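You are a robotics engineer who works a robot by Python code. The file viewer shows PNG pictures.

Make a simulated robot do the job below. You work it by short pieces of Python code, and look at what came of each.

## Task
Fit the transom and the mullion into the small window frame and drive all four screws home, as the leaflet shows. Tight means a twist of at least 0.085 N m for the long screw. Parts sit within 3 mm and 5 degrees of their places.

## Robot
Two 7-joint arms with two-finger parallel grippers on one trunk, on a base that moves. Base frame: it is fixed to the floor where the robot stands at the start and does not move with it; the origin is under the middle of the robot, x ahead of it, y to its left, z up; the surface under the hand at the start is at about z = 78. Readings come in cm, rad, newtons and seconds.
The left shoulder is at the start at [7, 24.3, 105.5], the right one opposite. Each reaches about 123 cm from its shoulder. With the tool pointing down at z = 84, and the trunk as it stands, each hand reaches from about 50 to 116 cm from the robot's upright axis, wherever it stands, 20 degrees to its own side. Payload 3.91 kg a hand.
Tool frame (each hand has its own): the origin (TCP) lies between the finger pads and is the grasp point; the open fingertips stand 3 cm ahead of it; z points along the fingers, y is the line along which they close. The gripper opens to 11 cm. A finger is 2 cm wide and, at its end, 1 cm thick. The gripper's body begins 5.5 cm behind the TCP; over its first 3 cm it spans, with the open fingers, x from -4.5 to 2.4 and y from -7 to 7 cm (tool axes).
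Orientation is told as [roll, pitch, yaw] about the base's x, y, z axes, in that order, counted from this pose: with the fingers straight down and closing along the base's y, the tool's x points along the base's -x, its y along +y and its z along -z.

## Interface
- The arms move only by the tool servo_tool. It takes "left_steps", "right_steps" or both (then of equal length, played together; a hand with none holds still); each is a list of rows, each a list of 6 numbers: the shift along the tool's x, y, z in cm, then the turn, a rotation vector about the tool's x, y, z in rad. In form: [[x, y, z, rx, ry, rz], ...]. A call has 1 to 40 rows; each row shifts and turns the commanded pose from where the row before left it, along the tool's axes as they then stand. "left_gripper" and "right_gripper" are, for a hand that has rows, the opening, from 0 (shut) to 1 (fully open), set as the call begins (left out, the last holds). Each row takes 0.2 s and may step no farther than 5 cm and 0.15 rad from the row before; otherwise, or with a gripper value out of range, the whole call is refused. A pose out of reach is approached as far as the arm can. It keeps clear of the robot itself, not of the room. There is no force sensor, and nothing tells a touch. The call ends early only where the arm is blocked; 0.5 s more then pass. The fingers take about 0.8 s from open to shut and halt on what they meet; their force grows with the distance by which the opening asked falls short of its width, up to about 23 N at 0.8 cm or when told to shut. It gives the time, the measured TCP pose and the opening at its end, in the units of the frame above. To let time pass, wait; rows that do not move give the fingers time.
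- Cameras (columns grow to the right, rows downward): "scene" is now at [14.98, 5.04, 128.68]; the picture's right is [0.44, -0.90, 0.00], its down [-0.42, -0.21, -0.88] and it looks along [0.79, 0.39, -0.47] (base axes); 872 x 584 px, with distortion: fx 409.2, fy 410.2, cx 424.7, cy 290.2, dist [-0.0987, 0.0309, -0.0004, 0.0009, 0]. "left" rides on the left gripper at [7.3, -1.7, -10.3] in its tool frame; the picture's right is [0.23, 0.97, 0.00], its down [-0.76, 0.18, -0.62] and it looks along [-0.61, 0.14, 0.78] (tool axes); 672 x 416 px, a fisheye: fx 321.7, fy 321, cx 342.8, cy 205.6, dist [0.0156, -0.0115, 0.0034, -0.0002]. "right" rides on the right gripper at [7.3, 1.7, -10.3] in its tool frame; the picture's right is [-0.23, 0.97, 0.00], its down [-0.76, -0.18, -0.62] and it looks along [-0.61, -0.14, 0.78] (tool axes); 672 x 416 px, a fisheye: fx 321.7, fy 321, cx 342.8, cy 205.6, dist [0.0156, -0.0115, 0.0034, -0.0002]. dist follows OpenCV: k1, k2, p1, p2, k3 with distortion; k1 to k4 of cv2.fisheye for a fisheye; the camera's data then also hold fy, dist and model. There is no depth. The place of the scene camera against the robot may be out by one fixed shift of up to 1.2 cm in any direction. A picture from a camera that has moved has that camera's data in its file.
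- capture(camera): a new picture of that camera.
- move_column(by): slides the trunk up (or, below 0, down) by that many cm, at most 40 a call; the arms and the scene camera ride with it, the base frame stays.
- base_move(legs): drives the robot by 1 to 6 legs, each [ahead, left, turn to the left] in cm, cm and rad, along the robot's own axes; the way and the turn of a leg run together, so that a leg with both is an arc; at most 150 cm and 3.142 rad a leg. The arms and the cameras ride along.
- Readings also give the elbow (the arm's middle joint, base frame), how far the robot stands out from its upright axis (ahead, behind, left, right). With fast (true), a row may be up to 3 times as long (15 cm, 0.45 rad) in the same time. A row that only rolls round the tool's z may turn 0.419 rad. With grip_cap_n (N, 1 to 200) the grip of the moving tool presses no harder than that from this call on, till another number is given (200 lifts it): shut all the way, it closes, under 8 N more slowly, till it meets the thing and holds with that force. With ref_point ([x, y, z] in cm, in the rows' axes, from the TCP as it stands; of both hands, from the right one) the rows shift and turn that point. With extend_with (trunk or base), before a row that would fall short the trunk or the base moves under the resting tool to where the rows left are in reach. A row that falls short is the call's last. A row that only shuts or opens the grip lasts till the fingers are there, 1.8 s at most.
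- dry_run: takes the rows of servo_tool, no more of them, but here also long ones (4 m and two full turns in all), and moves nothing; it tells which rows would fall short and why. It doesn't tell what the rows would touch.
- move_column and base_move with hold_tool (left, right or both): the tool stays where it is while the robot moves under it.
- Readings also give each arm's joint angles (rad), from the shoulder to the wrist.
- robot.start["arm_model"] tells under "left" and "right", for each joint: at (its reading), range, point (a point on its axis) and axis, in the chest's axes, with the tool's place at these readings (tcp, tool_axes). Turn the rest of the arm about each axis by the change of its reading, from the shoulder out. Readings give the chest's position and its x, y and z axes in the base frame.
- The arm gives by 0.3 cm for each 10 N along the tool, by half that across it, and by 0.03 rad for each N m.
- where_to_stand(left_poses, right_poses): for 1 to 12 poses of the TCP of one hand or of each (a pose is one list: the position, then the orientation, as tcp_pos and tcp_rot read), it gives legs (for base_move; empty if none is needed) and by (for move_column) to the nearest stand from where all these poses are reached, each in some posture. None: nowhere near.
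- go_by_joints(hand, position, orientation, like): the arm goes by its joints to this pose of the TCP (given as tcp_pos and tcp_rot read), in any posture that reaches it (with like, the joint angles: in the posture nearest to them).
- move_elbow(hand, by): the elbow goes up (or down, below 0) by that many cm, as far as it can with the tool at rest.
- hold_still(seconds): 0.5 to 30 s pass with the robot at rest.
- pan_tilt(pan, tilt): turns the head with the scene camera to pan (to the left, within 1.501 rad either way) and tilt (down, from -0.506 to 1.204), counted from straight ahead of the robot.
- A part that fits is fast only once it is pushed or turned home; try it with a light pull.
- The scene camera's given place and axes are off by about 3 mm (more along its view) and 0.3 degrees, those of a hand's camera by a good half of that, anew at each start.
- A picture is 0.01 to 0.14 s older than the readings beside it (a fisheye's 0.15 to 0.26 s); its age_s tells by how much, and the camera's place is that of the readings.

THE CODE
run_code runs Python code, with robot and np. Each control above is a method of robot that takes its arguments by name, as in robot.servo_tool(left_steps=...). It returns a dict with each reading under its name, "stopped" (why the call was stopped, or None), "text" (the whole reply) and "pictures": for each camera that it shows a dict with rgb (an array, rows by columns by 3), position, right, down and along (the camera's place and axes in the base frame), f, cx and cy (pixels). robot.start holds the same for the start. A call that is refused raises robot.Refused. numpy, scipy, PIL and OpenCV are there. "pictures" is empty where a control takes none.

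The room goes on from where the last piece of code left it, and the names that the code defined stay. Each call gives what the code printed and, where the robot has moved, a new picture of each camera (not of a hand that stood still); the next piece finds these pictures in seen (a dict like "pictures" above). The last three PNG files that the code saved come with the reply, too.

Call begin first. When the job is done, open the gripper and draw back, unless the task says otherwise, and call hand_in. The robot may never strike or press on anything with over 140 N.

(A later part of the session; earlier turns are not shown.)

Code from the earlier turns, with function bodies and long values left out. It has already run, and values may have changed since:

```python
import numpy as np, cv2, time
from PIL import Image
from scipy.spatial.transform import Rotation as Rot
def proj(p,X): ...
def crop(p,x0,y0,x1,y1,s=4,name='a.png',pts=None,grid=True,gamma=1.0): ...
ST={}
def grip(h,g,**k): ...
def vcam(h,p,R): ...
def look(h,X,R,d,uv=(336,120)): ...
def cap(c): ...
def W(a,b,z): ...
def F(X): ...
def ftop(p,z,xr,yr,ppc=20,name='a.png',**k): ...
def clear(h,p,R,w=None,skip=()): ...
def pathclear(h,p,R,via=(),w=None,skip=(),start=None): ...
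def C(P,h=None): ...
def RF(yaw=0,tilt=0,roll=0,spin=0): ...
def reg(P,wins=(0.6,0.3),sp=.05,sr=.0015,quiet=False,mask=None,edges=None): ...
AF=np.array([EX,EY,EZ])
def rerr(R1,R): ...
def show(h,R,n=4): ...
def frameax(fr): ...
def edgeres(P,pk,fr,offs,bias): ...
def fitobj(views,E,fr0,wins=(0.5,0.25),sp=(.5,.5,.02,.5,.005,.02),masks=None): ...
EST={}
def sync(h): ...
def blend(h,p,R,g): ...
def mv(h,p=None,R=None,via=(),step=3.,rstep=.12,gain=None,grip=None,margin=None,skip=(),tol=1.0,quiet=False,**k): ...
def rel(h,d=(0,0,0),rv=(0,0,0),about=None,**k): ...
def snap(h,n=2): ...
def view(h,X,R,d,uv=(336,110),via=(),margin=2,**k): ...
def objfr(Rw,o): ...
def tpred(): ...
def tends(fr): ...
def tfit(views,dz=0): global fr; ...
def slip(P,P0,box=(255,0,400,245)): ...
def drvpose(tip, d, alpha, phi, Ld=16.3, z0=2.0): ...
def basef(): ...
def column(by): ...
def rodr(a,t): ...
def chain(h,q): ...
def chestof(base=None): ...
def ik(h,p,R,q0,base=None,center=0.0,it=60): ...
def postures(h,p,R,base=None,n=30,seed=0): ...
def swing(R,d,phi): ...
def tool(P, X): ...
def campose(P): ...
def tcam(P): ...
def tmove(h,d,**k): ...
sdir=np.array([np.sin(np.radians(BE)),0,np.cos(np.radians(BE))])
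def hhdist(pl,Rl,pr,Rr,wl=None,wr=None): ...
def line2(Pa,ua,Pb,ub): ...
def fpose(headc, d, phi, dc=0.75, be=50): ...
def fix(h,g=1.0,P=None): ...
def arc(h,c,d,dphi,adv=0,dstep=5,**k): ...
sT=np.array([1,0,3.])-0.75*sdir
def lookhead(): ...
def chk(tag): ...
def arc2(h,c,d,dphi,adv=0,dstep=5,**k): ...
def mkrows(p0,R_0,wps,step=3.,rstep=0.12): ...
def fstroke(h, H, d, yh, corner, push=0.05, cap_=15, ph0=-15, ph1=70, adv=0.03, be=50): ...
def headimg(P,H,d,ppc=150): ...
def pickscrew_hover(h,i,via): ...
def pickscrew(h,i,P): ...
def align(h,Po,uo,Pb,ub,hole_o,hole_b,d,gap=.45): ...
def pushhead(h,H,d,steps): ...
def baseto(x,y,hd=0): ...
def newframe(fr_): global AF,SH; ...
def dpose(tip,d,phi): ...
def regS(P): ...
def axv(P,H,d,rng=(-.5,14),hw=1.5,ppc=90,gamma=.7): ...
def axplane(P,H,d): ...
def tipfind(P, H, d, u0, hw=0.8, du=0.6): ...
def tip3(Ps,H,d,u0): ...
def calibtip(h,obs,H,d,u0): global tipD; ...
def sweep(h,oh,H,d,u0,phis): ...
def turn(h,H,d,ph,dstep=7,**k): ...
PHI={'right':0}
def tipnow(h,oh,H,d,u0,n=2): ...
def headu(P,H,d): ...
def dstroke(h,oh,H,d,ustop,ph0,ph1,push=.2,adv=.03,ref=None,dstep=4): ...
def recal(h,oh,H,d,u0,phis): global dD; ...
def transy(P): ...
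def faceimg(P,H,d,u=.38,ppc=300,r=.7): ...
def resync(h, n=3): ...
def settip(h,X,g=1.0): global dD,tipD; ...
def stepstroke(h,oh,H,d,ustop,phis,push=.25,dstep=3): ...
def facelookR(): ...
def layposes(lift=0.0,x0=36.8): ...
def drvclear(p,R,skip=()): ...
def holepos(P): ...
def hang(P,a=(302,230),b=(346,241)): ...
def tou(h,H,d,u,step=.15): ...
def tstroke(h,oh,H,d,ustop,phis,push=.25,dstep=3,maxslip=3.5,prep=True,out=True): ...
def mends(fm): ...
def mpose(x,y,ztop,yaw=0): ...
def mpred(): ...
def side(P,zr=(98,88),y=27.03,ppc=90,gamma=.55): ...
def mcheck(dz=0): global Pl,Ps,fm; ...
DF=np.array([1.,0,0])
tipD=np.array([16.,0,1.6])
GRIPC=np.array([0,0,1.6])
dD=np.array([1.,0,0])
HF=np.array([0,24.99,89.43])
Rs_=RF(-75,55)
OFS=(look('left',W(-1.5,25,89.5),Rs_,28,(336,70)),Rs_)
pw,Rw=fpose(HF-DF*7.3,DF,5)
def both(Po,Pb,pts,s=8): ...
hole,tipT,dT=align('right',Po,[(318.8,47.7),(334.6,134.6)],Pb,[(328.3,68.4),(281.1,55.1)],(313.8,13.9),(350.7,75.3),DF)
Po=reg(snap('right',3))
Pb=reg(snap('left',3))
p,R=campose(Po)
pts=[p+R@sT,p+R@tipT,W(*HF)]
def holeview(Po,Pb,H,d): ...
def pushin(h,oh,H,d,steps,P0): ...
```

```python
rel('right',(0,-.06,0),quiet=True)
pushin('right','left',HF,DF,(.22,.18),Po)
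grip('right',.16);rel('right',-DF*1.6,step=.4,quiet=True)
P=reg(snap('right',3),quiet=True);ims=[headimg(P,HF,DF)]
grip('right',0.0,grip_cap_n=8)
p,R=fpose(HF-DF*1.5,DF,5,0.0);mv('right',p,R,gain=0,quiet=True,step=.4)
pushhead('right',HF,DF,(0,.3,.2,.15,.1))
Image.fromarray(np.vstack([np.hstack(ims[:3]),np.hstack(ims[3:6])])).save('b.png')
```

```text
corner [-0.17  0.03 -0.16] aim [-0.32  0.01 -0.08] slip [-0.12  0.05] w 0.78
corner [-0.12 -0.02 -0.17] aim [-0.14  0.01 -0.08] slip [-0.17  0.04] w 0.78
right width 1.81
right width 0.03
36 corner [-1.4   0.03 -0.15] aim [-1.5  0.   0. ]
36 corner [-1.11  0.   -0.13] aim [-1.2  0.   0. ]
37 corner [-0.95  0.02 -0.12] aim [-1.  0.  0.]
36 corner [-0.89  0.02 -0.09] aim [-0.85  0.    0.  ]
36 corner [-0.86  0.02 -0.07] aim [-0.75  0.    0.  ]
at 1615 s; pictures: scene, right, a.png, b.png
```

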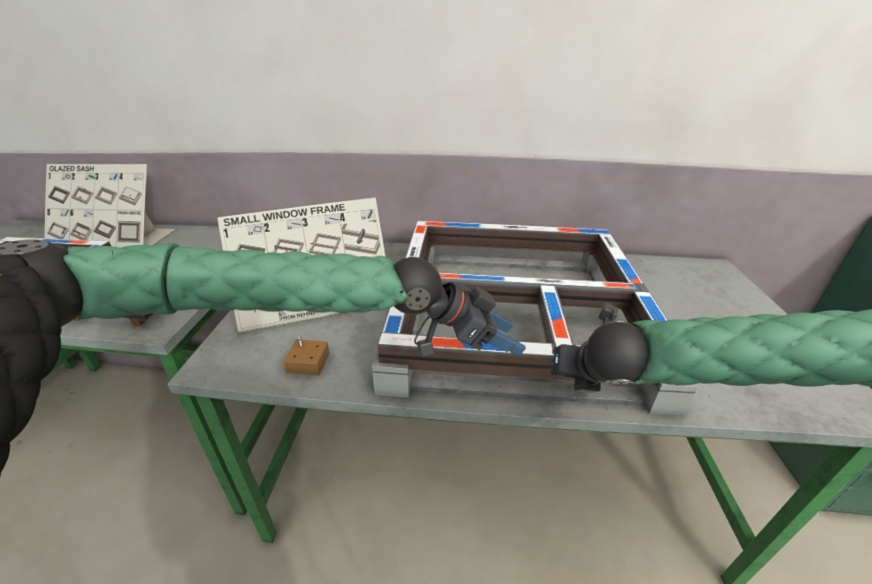

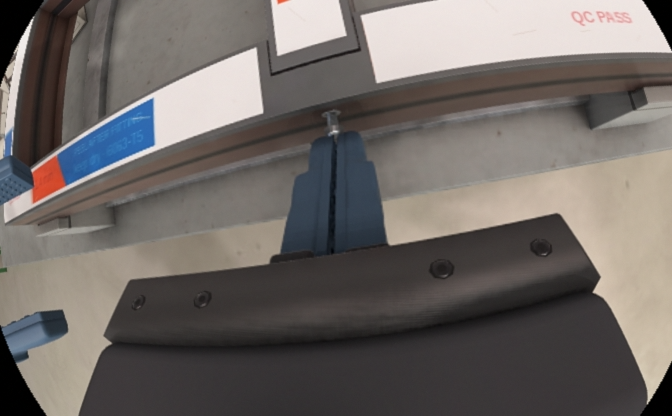

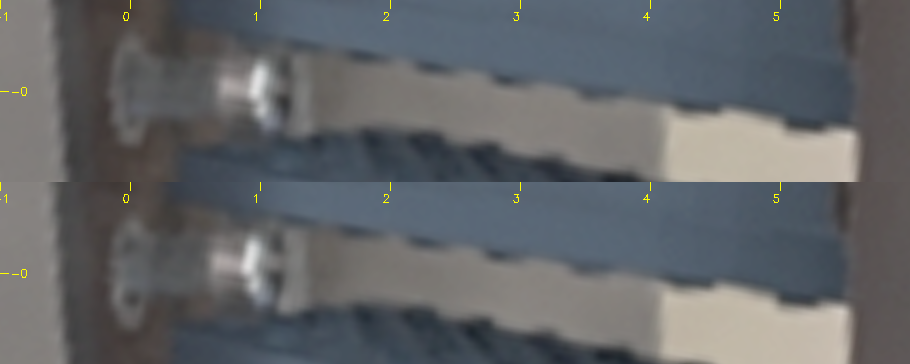

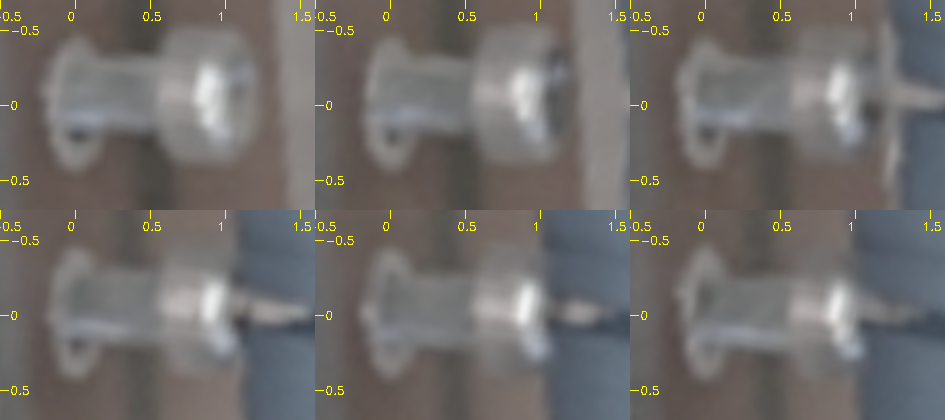

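```python
rel('right',-DF*.6,step=.3,quiet=True);grip('right',.16)
rel('left',(-1,10,3),step=2,margin=3)
print([hhdist(*EST['left'],*fpose(HF-DF*1,DF,ph),wr=1.8)[0] for ph in(-30,0)])
p,R=fpose(HF-DF*1.1,DF,5,.6);mv('right',p,R,gain=0,quiet=True,step=.4)
arc('right',W(*HF),DF,-35,dstep=7,quiet=True)
def headedge(P,H,d):
    im=headimg(P,H,d).astype(float).mean(2);return im
ims=[];yh=.85
for i in range(4):
    P=fstroke('right',HF,DF,yh,.25,push=.08,cap_=15,ph0=-30,ph1=70,adv=.04);ims.append(headimg(P,HF,DF));yh-=.044
P=reg(snap('right',2),quiet=True);ims.append(headimg(P,HF,DF));ims.append(ims[0]*0)
Image.fromarray(np.vstack([np.hstack(ims[:3]),np.hstack(ims[3:6])])).save('b.png')
print(np.round(ST['right_joint angles'],2),F(ST['right_elbow']))
```

```text
right width 1.74
left aim [ -5.36  48.3  102.38] err [-0.09 -0.05 -0.2 ] [0.1  0.16 0.13] w 5.49 q [ 1.54  0.86 -1.65  2.03  1.73 -0.54 -0.27]
[(7.4, 'finger', 'wrist'), (13.7, 'finger', 'body')]
stroke fix [ 0.08  0.06 -0.1 ] w 0.8 0.8 end [-0.07 -0.07  0.04] [0.03 0.03 0.18]
stroke fix [ 0.07 -0.11  0.01] w 0.8 0.79 end [-0.04 -0.02 -0.17] [0.15 0.   0.09]
stroke fix [-0.11  0.08 -0.04] w 0.79 0.81 end [-0.03 -0.19 -0.02] [0.19 0.05 0.44]
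stroke fix [ 0.03 -0.04 -0.06] w 0.82 0.83 end [-0.05 -0.17  0.12] [0.01 0.18 0.39]
[ 1.54  0.76 -1.84  2.11 -2.53  1.66  1.25] [-28.862 -13.752 116.66 ]
at 1674 s; pictures: scene, right, left, b.png
```

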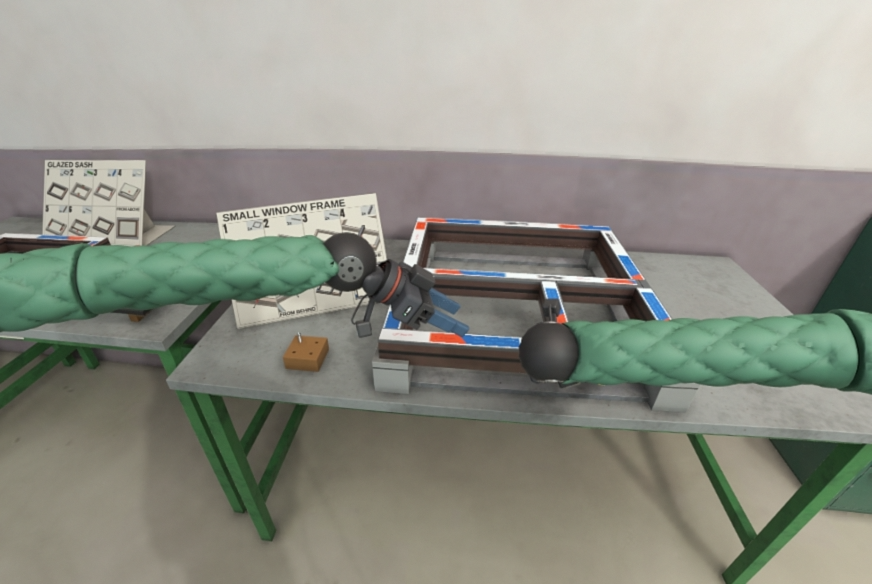

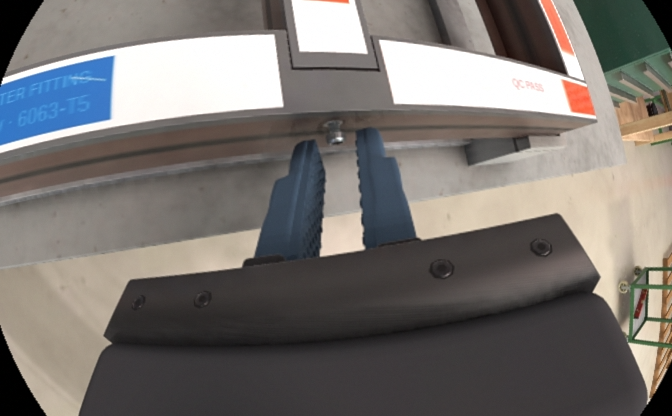

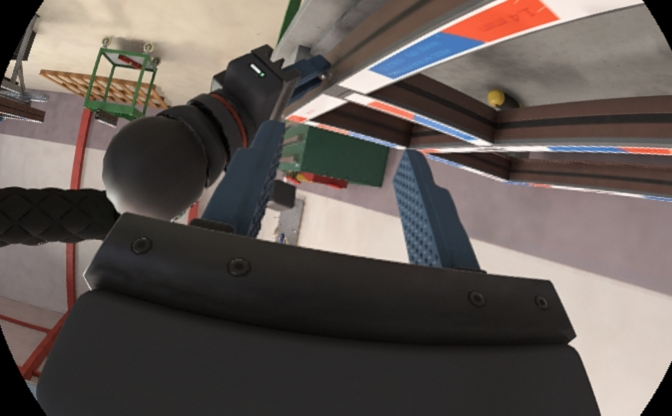

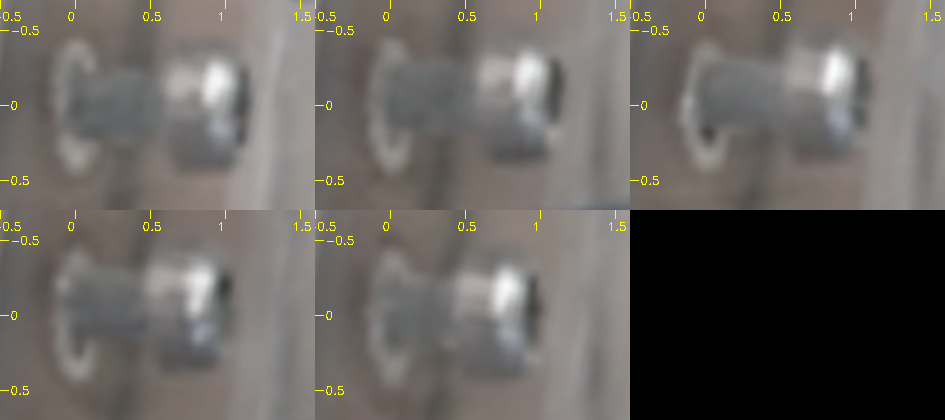

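```python
def frun(h,H,d,n,yh,ph0=-30,ph1=70,dy=.044,be=50):
    ims=[]
    for i in range(n):
        P=fstroke(h,H,d,max(yh,.2),float(np.clip(yh-.5,.1,.25)),push=.05 if yh>.5 else 0.0,cap_=15,ph0=ph0,ph1=ph1,adv=.04 if yh>.25 else 0,be=be);ims.append(headimg(P,H,d));yh-=dy
    P=reg(snap(h,2),quiet=True);ims.append(headimg(P,H,d))
    while len(ims)%4: ims.append(ims[0]*0)
    Image.fromarray(np.vstack([np.hstack(ims[i:i+4]) for i in range(0,len(ims),4)])).save('b.png');return yh
yh=frun('right',HF,DF,6,.67);print(yh)
```

```text
stroke fix [ 0.03 -0.01  0.06] w 0.8 0.8 end [ 0.02 -0.18  0.05] [0.27 0.34 0.58]
stroke fix [-0.05 -0.01 -0.02] w 0.82 0.82 end [ 0.03 -0.08 -0.02] [0.24 0.3  0.07]
stroke fix [ 0.01  0.02 -0.01] w 0.79 0.79 end [-0.06 -0.17 -0.07] [ 0.04 -0.05 -0.21]
stroke fix [0.01 0.02 0.03] w 0.82 0.82 end [-0.08 -0.22  0.06] [ 0.09  0.19 -0.35]
stroke fix [-0.   -0.05  0.01] w 0.78 0.78 end [ 0.05 -0.27  0.05] [0.05 0.23 0.16]
stroke fix [0.09 0.02 0.07] w 0.82 0.83 end [-0.09 -0.03 -0.03] [0.13 0.16 0.01]
0.40599999999999997
at 1753 s; pictures: scene, b.png
```

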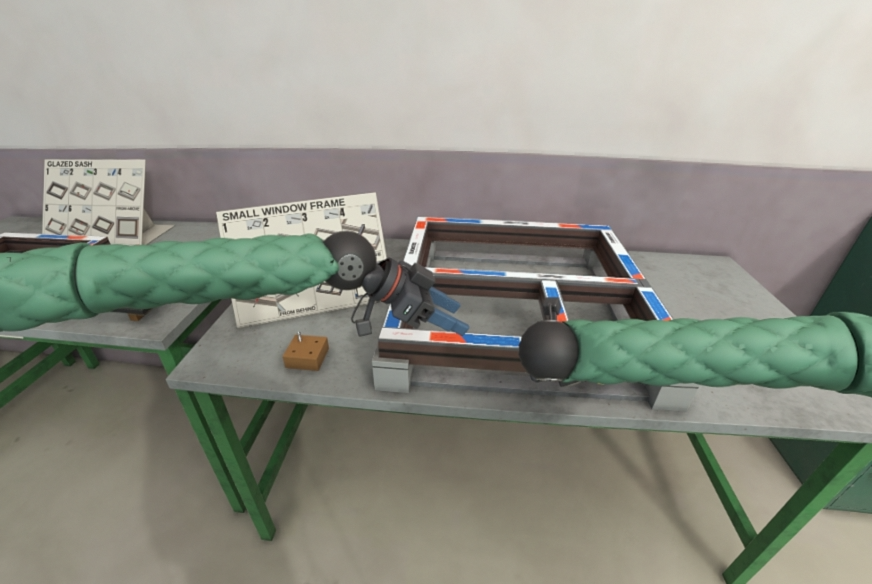

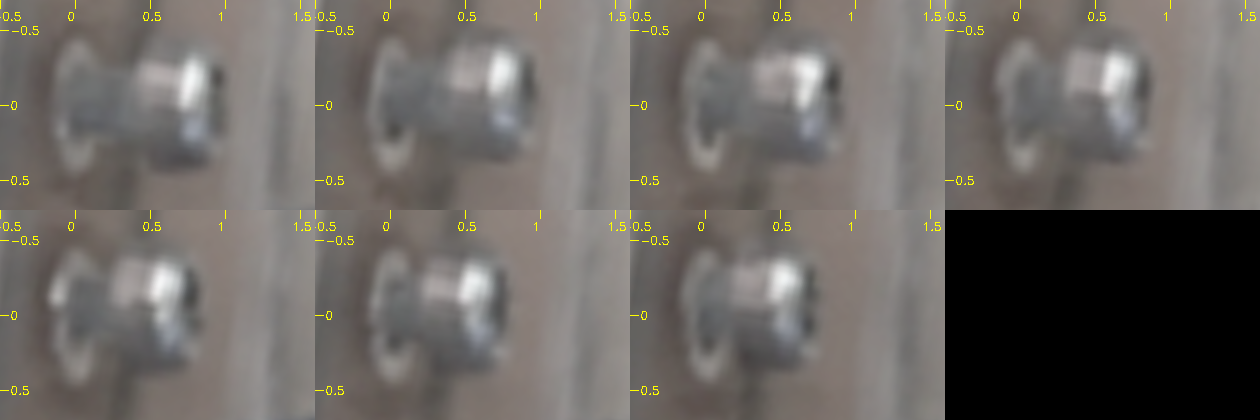

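```python
yh=frun('right',HF,DF,7,.41);print(yh)
```

```text
stroke fix [ 0.02  0.02 -0.04] w 0.8 0.8 end [ 0.03 -0.18  0.07] [0.14 0.44 0.09]
stroke fix [-0.06 -0.01  0.02] w 0.8 0.8 end [-0.06 -0.1   0.03] [ 0.2   0.33 -0.  ]
stroke fix [-0.02  0.03 -0.03] w 0.82 0.82 end [-0.15 -0.11 -0.02] [0.17 0.21 0.18]
stroke fix [-0.02 -0.05  0.05] w 0.84 0.83 end [ 0.08 -0.23  0.05] [ 0.08 -0.09  0.21]
stroke fix [ 0.   -0.    0.01] w 0.78 0.78 end [-0.08 -0.22 -0.05] [ 0.45 -0.16  0.22]
stroke fix [-0.01 -0.02 -0.05] w 0.77 0.0 end [-0.05 -0.24  0.13] [0.23 0.01 0.28]
stroke fix [ 0.03  0.01 -0.05] w 0.77 0.77 end [ 0.04 -0.12  0.11] [0.09 0.2  0.28]
0.10200000000000008
at 1843 s; pictures: scene, b.png
```

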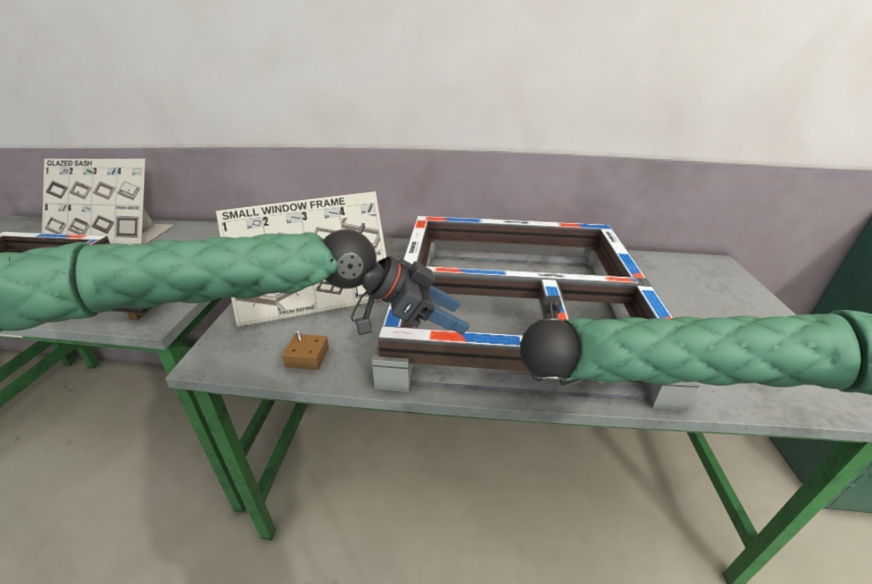

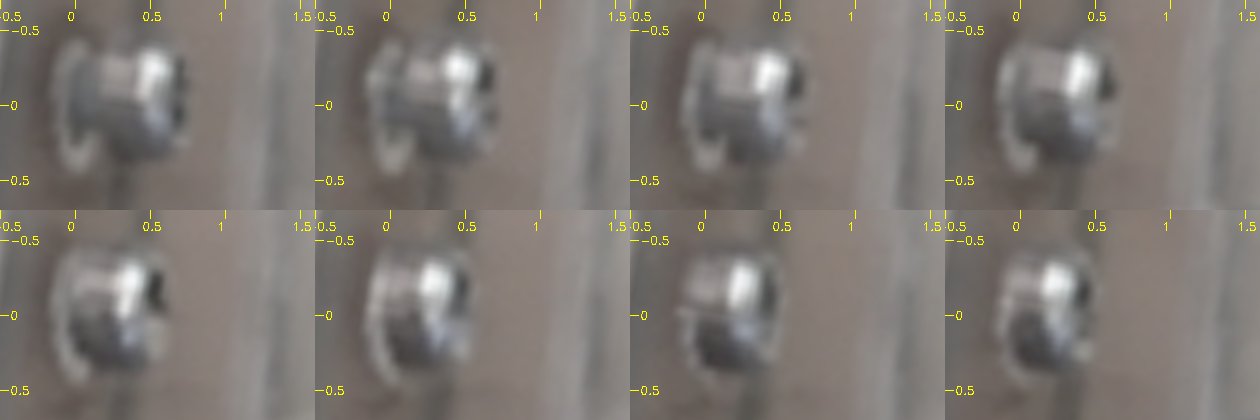

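```python
rel('right',-DF*3,step=1,quiet=True)
arc('right',W(*HF),DF,30,dstep=7,quiet=True)
mv('right',W(-2,20,111),RF(-180,-10),via=[(EST['right'][0]+AF.T@[-1,0,8],EST['right'][1])],margin=2,grip=.5,grip_cap_n=200)
mv('left',W(-8,62,116),RF(-70,20),margin=4)
baseto(-55,42)
mv('right',W(45,19,96),RF(-185,0),via=[(W(42,19,108),RF(-185,0))],margin=2)
P=reg(snap('right',3));D2=P
ftop(P,79.6,(29,55),(14,25),36,'a.png',gamma=.8)
```

```text
right aim [ -2.  20. 111.] err [ 0.06 -0.07  0.07] [ 0.4   0.2  -0.07] w 5.48 q [ 1.66  0.93 -1.48  1.93 -1.61  1.6   1.  ]
left aim [ -8.  62. 116.] err [ 0.1  -0.08 -0.17] [ 0.22  0.08 -0.18] w 5.49 q [ 1.91  0.93 -1.68  2.02  1.86 -1.28 -0.15]
base [-55.315  41.859   0.232] L [ 14.839  59.212 116.11 ] R [ 20.952  17.013 111.19 ]
right aim [45. 19. 96.] err [ 0.18  0.16 -0.04] [-0.2  -0.27  0.28] w 5.48 q [ 1.52  0.53 -1.55  1.12 -1.62  1.54  0.68]
reg n 9 med 0.02 shift F [ 0.04 -0.02  0.01] turn [ 0.02  0.05 -0.03]
at 1857 s; pictures: scene, right, left, a.png
```

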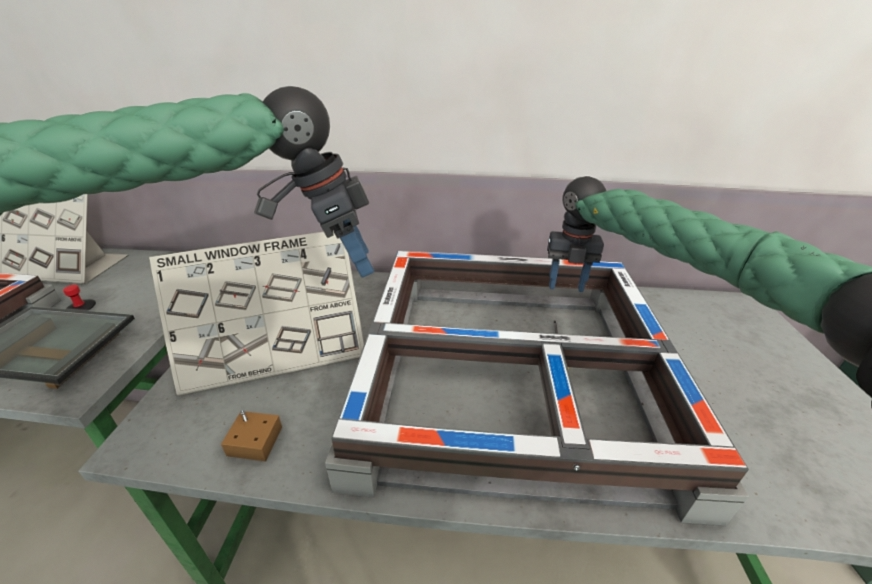

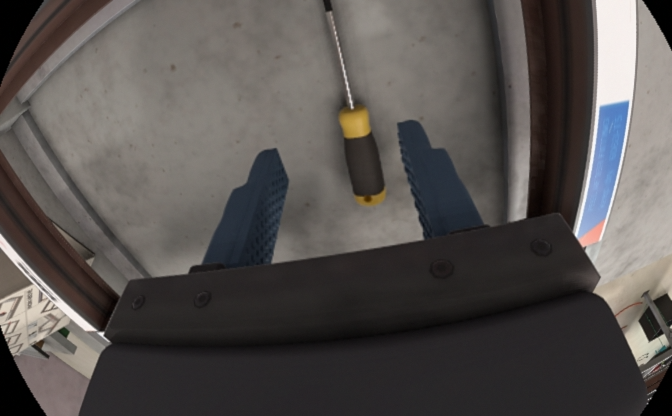

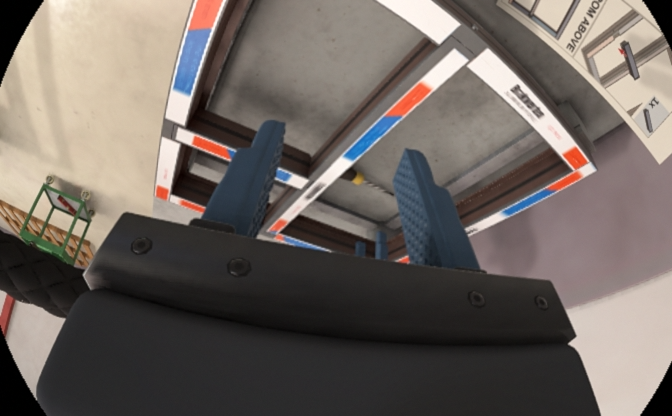

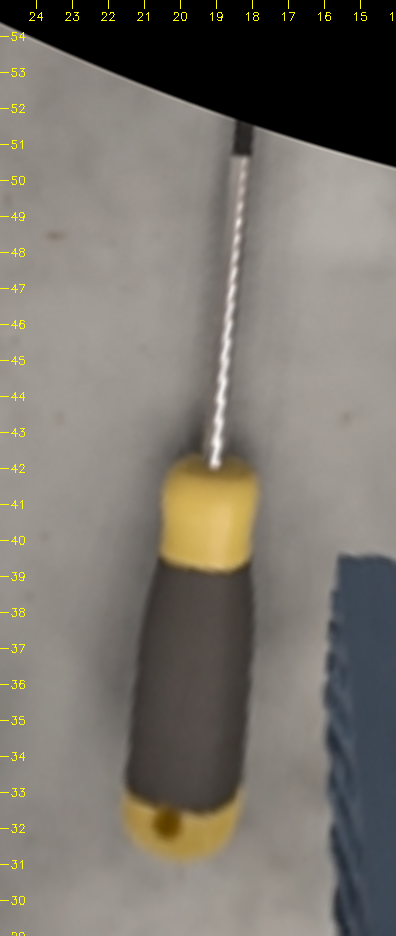

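```python
def pickdriver(h,gx,gy,yaw,P):
    global tipD,GRIPC,dD,DGR
    Rg=RF(-180+yaw,5);gp=W(gx,gy,79.6);pg=gp-Rg@[0,0,1.55]
    print(clear(h,pg,Rg,5.5,skip=('table',))[:2])
    fix(h,.7,P)
    mv(h,pg+[0,0,5],Rg,via=[(pg+[0,0,14],Rg)],margin=.9,step=1.5,gain=0)
    Q=C(snap(h,2));print('grip point in tool',tool(Q,gp).round(2))
    ftop(Q,79.6,(29,45),(14,25),36,'b.png',gamma=.8,pts=[(gy,gx),tuple(F(campose(Q)[0]+campose(Q)[1]@[0,0,1.55])[[1,0]])])
pickdriver('right',36.25,19.62,-5.4,P)
```

```text
[(1.9, 'body', 'trans'), (3.2, 'wrist', 'trans')]
right aim [36.38 19.61 86.14] err [-0.08  0.14  0.03] [ 0.02  0.21 -0.18] w 5.48 q [ 1.44  0.63 -1.61  1.35 -1.58  1.49  0.82]
grip point in tool [0.47 0.05 6.47]
at 1860 s; pictures: scene, right, b.png
```

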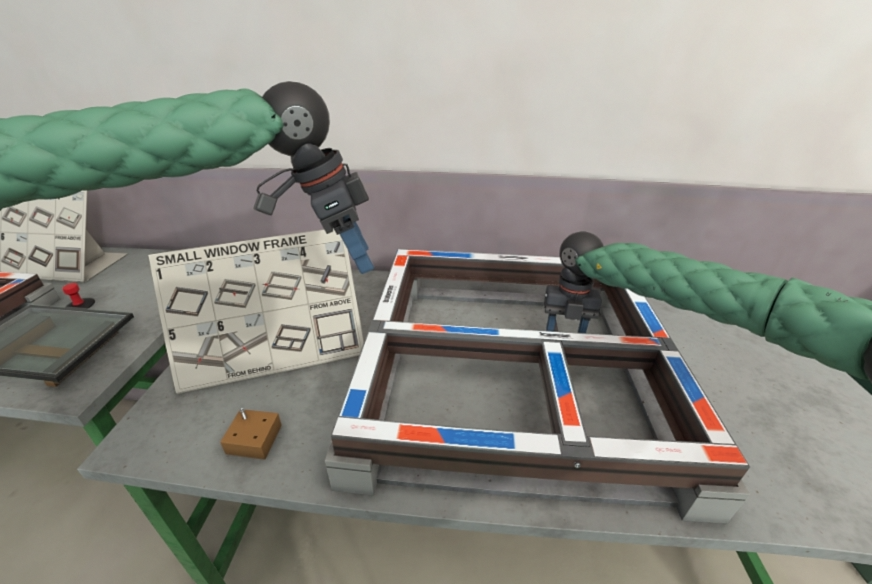

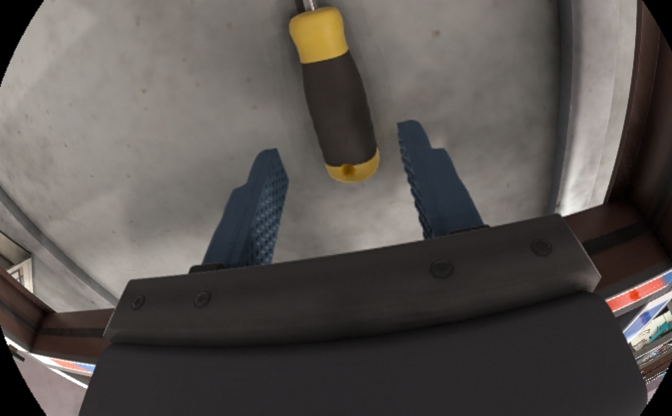

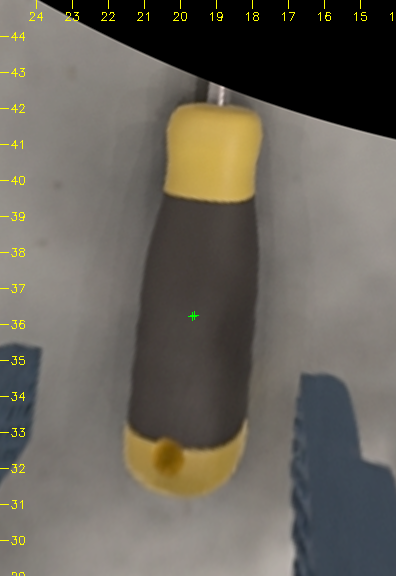

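```python
def takedriver(h,dy=0):
    global tipD,GRIPC,dD,DGR
    rel(h,(0,dy,-3.9),step=1,quiet=True);rel(h,(0,0,-1.0),step=.4)
    grip(h,0.0,grip_cap_n=22);grip(h,0.0,grip_cap_n=200)
    Pb=C(snap(h,2))
    tipD=np.array([15.95,0,1.6]);GRIPC=np.array([.1,0,1.63]);v=tipD-GRIPC;dD=v/np.linalg.norm(v)
    rel(h,(0,0,1),step=.4,quiet=True);rel(h,(1.5,0,5),step=1,quiet=True);rel(h,(0,0,24),step=2.5)
    DGR=C(snap(h,2));print(ST[h+'_grip_width'])
    Image.fromarray(np.hstack([crop(q,260,0,440,270,3,None,gamma=.7) for q in(Pb,DGR)])).save('a.png')
takedriver('right',-.08)
mv('right',W(10,19,111),RF(-180,0),margin=5)
baseto(-78,45)
```

```text
right aim [36.38 19.53 81.24] err [-0.06  0.21  0.07] [ 0.01  0.1  -0.24] w 5.48 q [ 1.4   0.61 -1.62  1.31 -1.61  1.44  0.81]
right width 3.25
right width 3.25
right aim [ 37.88  19.53 111.24] err [0.16 0.24 0.12] [-0.14  0.29 -0.16] w 3.25 q [ 1.66  0.61 -1.5   1.31 -1.47  1.76  0.82]
3.25
right aim [ 10.  19. 111.] err [-0.12  0.22  0.15] [ 0.06  0.06 -0.19] w 3.25 q [ 1.69  0.97 -1.47  2.11 -1.41  1.7   1.16]
base [-78.279  44.989   0.232] L [ -7.775  62.341 116.17 ] R [-13.139  22.183 111.3  ]
at 1875 s; pictures: scene, right, left, a.png
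```

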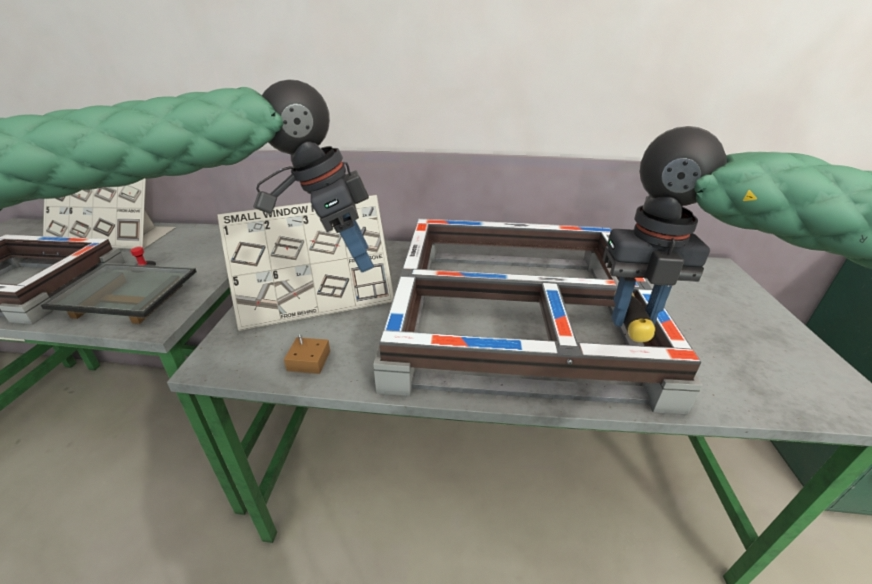

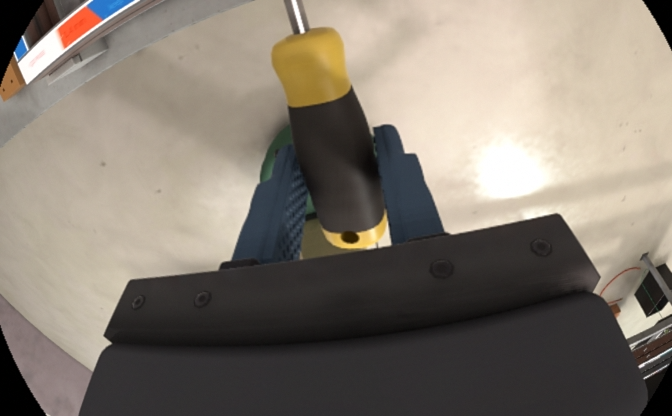

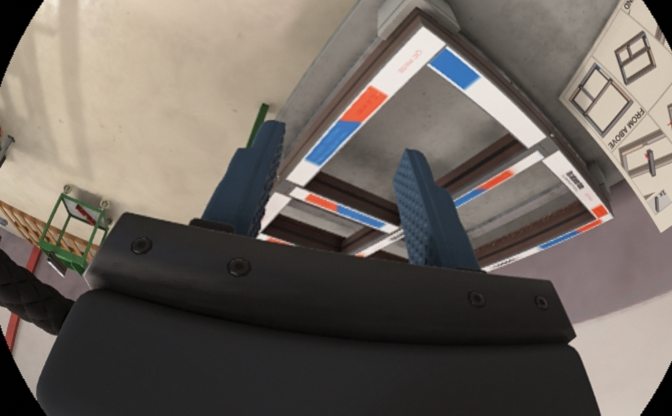

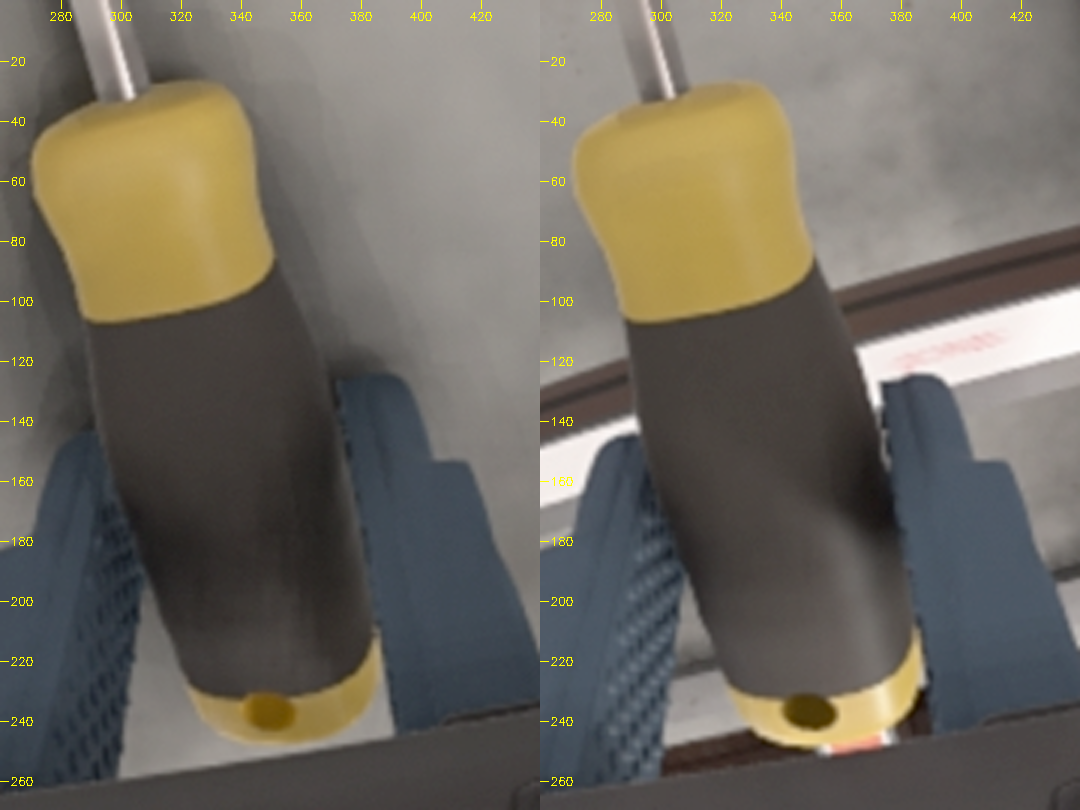

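```python
def pathhh(h,p,R,via=(),other=None,start=None):
    p0,R_0=EST[h] if start is None else start;o=EST['right' if h=='left' else 'left'] if other is None else other;best=(99,)
    for row in mkrows(p0,R_0,list(via)+[(p,R)],3,0.15):
        p0=p0+R_0@np.array(row[:3]);R_0=R_0@Rot.from_rotvec(row[3:]).as_matrix()
        best=min(best,(hhdist(p0,R_0,*o) if h=='left' else hhdist(*o,p0,R_0))[0])
    return best
Rs_=RF(-90,52);OFS=(look('left',W(-1,25,89.43),Rs_,25,(336,70)),Rs_)
Rt_=RF(-15,-10);OFT=(look('left',W(-.5,25,89.43),Rt_,22,(336,70)),Rt_)
MID=(W(5,32,103),RF(-55,15))
for o in(OFS,OFT): print(F(o[0]).round(1),F(vcam('left',*o)['position']).round(1),clear('left',*o)[0],[hhdist(*o,*dpose(HF-DF*u,DF,ph))[0][0] for u in(0,1) for ph in(-15,0,30,80)])
print([pathhh('left',*OFT,via=[MID],start=OFS,other=dpose(HF-DF*.7,DF,ph)) for ph in(-15,0,30)],pathclear('left',*OFT,via=[MID],start=OFS))
PHI['right']=0
p,R=dpose(HF-DF*2.5,DF,0)
mv('right',p,R,via=[(p+AF.T@[-1,0,18],R)],margin=4,step=2)
resync('right',2)
print(pathhh('left',*OFS))
mv('left',*OFS,margin=3)
Pa=reg(snap('left',2))
mv('left',*OFT,via=[MID],margin=3)
Pb=reg(snap('left',2))
Image.fromarray(np.vstack([axv(q,HF,DF,(-1,11),1.2,90) for q in(Pa,Pb)])).save('a.png')
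X,rs=tip3((Pa,Pb),HF,DF,2.5);print(F(X)-HF,rs)
```

```text
[-0.1 35.3 98.8] [-1.9 47.9 99.4] (5.1, 'finger', 'near') [5.0, 7.6, 11.3, 13.7, 5.5, 8.0, 12.1, 14.5]
[ 3.3 25.  99.9] [ -2.4  24.6 111.3] (5.7, 'finger', 'near') [4.7, 3.9, 6.4, 11.7, 5.2, 4.9, 7.3, 12.3]
[(4.1, 'cam', 'wrist'), (4.4, 'cam', 'wrist'), (7.1, 'finger', 'cam')] (5.4, 'finger', 'near')
right aim [-18.45  24.99  91.06] err [ 0.25 -0.04 -0.24] [0.06 0.12 0.04] w 3.25 q [ 1.44  0.97 -1.62  2.23 -1.74  1.49  1.27]
resync [ 0.12  0.04 -0.06] [ 0.12 -0.11  0.07]
(8.5, 'finger', 'cam')
left aim [-0.15 35.28 98.81] err [ 0.09 -0.01 -0.17] [-0.2  -0.11  0.13] w 5.49 q [ 1.43  0.56 -1.55  1.74  1.91 -0.72 -0.61]
reg n 45 med 0.1 shift F [-0.16  0.08 -0.02] turn [ 0.1   0.15 -0.05]
left aim [ 3.31 24.98 99.92] err [ 0.15  0.13 -0.11] [0.15 0.11 0.2 ] w 5.49 q [ 1.79  0.02 -1.92  1.25  2.03 -1.43  0.86]
reg n 82 med 0.06 shift F [ 0.03 -0.05 -0.1 ] turn [-0.12  0.17 -0.05]
[-2.188 -0.092  0.05 ] [array([-0.08,  2.19]), array([-0.09,  2.21])]
at 1888 s; pictures: scene, right, left, a.png
```

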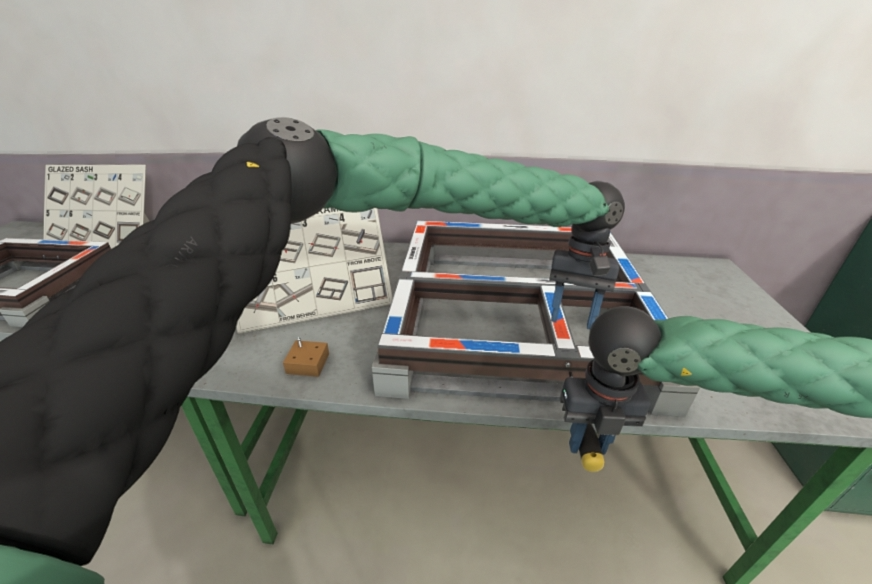

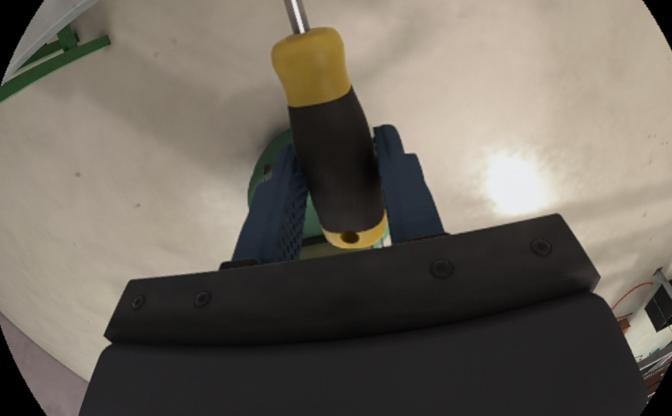

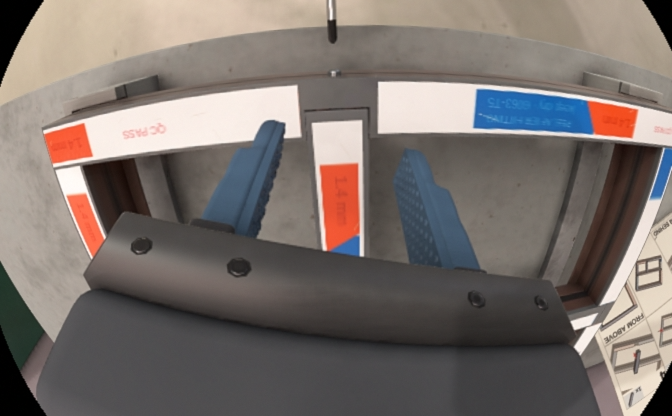

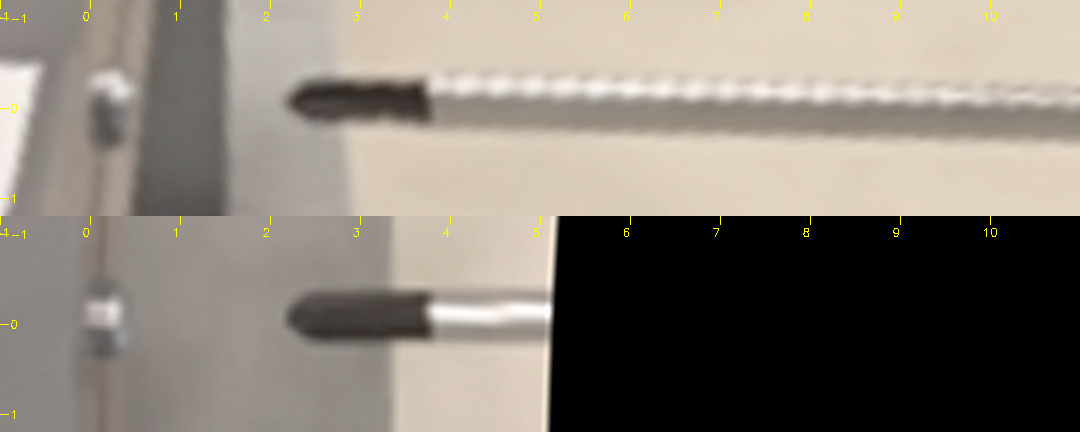

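```python
OBSP={'top':OFT,'side':OFS};OBSAT=['top'];OBSV=[MID]
def obsto(oh,k):
    if OBSAT[0]!=k:
        c=pathhh(oh,*OBSP[k],via=OBSV)
        if c[0]<2.5: raise RuntimeError('hands too near %s'%(c,))
        mv(oh,*OBSP[k],via=OBSV,margin=2.5,quiet=True);OBSAT[0]=k
def sweep2(h,oh,H,d,u0,phis):
    global tipD,dD
    mv(h,*dpose(H-d*u0,d,PHI[h]),gain=0,quiet=True,step=.7);A=[];b=[];dw=AF.T@d;ims=[]
    for k in([OBSAT[0]]+[k for k in OBSP if k!=OBSAT[0]]):
        obsto(oh,k);row=[]
        for ph in phis:
            turn(h,H,d,ph);P=reg(snap(oh,2),quiet=True);v,u,e=tipfind(P,H,d,u0);p,R=EST[h];x=p+R@tipD-W(*H)
            A+=[np.r_[e@R,e],np.r_[dw@R,dw]];b+=[v-e@x,-u-dw@x];print(k,ph,'v %.2f u %.2f'%(v,u));row.append(axv(P,H,d,(-.5,5.5),.8,100))
        ims.append(np.vstack(row));phis=phis[::-1]
    A=np.vstack(A+[np.diag([.02]*3+[.3]*3)]);b=np.r_[b,np.zeros(6)];x=np.linalg.lstsq(A,b,rcond=None)[0]
    print('tool corr',x[:3].round(2),'hand corr',(AF@x[3:]).round(2),'res',(b-A@x)[:-6].round(2))
    tipD=tipD+x[:3];EST[h]=(EST[h][0]+x[3:],EST[h][1]);v=tipD-GRIPC;dD=v/np.linalg.norm(v);print(tipD,dD)
    Image.fromarray(np.hstack(ims)).save('a.png')
settip('right',X,1.0)
sweep2('right','left',HF,DF,1.8,(-15,30,78))
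```

```text
top -15 v 0.16 u 1.79
top 30 v 0.14 u 1.80
top 78 v 0.04 u 1.78
side 78 v -0.14 u 1.77
side 30 v 0.04 u 1.89
side -15 v 0.06 u 1.84
tool corr [-0.01 -0.14  0.01] hand corr [-0.    0.01  0.01] res [ 0.01  0.02 -0.    0.01 -0.01  0.03 -0.02  0.04  0.05 -0.08 -0.03 -0.03]
[16.011  0.001  1.394] [ 1.     0.    -0.015]
at 1904 s; pictures: scene, right, left, a.png
```

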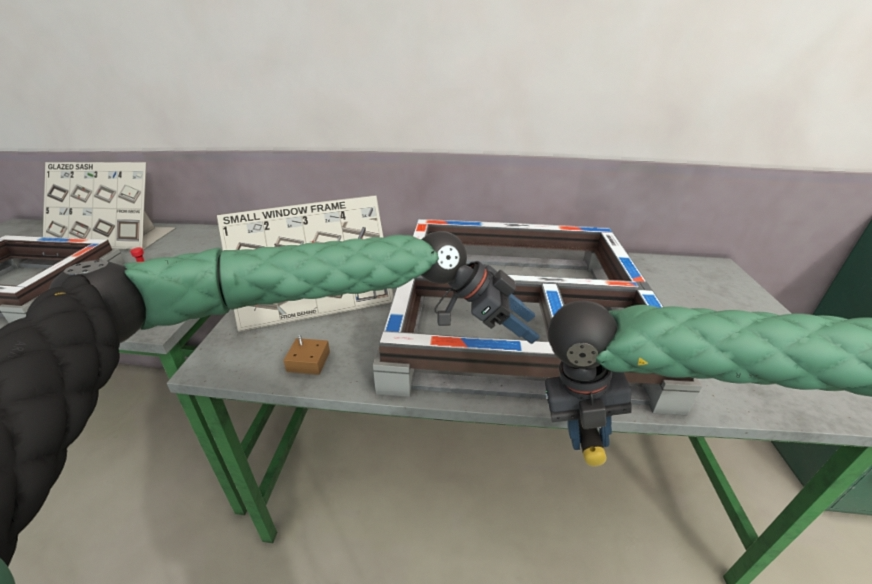

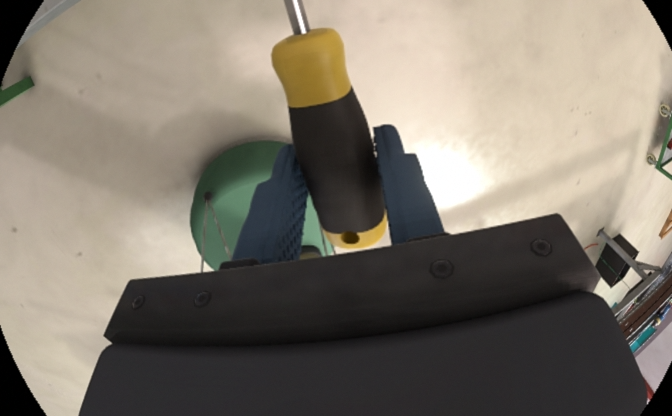

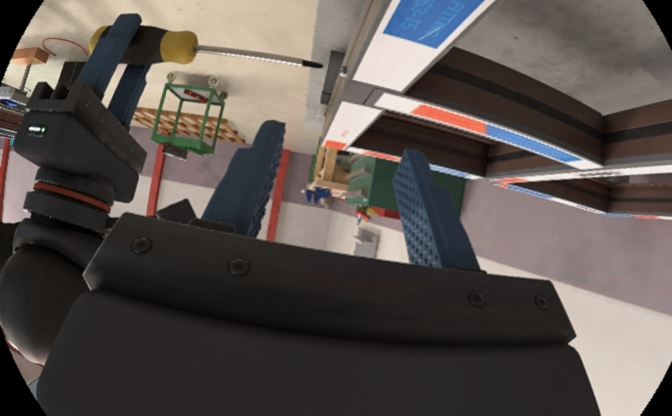

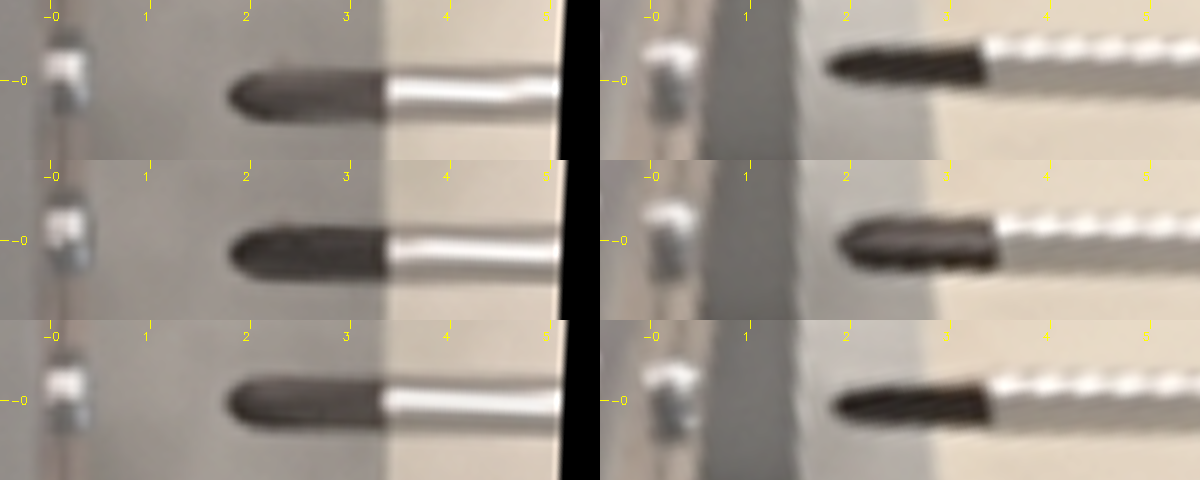

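```python
def hang2(P): return hang(P) if P['h']=='left' else hang(P,(330,237),(372,235))
def tstroke2(h,oh,H,d,ustop,phis,push=.25,dstep=3,maxslip=3.0,prep=True,out=True,mon='top'):
    if prep:
        u0=ustop+1.3
        tou(h,H,d,u0,.25);turn(h,H,d,phis[0],dstep=8)
        mv(h,*dpose(H-d*u0,d,phis[0]),gain=0,quiet=True);Ps=[]
        for k in[k for k in OBSP if k!=mon]+[mon]: obsto(oh,k);Ps.append(reg(snap(oh,2),quiet=True))
        X,rs=tip3(Ps[::-1],H,d,u0);print('start',(F(X)-H+d*u0).round(2),rs,'head',headu(Ps[-1],H,d))
        if np.linalg.norm(F(X)-H+d*u0)>.45: raise RuntimeError('tip far off')
        settip(h,X,.8)
        mv(h,*dpose(H-d*(ustop+.45),d,phis[0]),gain=0,quiet=True,step=.3);tou(h,H,d,ustop-push)
    ims=[];h0=hang2(C(snap(h,1)))[0]
    for ph in phis:
        turn(h,H,d,ph,dstep=dstep);Pl=reg(snap(oh,2),quiet=True);v,u,e=tipfind(Pl,H,d,ustop);Pg=C(snap(h,1));hp=hang2(Pg)
        print('  phi',ph,'u %.2f v %.2f'%(u,v),'hang',hp[0],hp[1],'w',ST[h+'_grip_width'])
        ims.append(np.hstack([cv2.resize(axv(Pl,H,d,(-.3,3),.7,130),(430,182)),cv2.resize(holepos(Pg),(271,182))]))
        if abs(hp[0]-h0)>maxslip or abs(v)>.35: print('stop');break
    if out: tou(h,H,d,ustop+.7)
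    if len(ims)%2: ims.append(ims[0]*0)
    n=len(ims)//2;Image.fromarray(np.hstack([np.vstack(ims[:n]),np.vstack(ims[n:])])).save('a.png');return u
print(hang2(DGR))
tstroke2('right','left',HF,DF,.11,(-15,-2,11,24,37,50,63,76))
```

```text
(np.float64(349.7), np.float64(17.9))
start [-0.02  0.01 -0.1 ] [array([0.01, 1.43]), array([0.1 , 1.48])] head (np.float64(0.01), np.float64(0.32))
  phi -15 u 0.18 v -0.02 hang 350.0 17.2 w 3.27
  phi -2 u 0.20 v 0.03 hang 349.6 17.7 w 3.27
  phi 11 u 0.20 v 0.06 hang 349.4 17.9 w 3.27
  phi 24 u 0.18 v 0.05 hang 349.6 18.1 w 3.27
  phi 37 u 0.19 v 0.04 hang 349.4 17.9 w 3.26
  phi 50 u 0.20 v 0.07 hang 349.7 17.9 w 3.26
  phi 63 u 0.20 v 0.05 hang 349.7 17.9 w 3.26
  phi 76 u 0.08 v 0.01 hang 349.7 17.9 w 3.23
at 1932 s; pictures: scene, right, left, a.png
```

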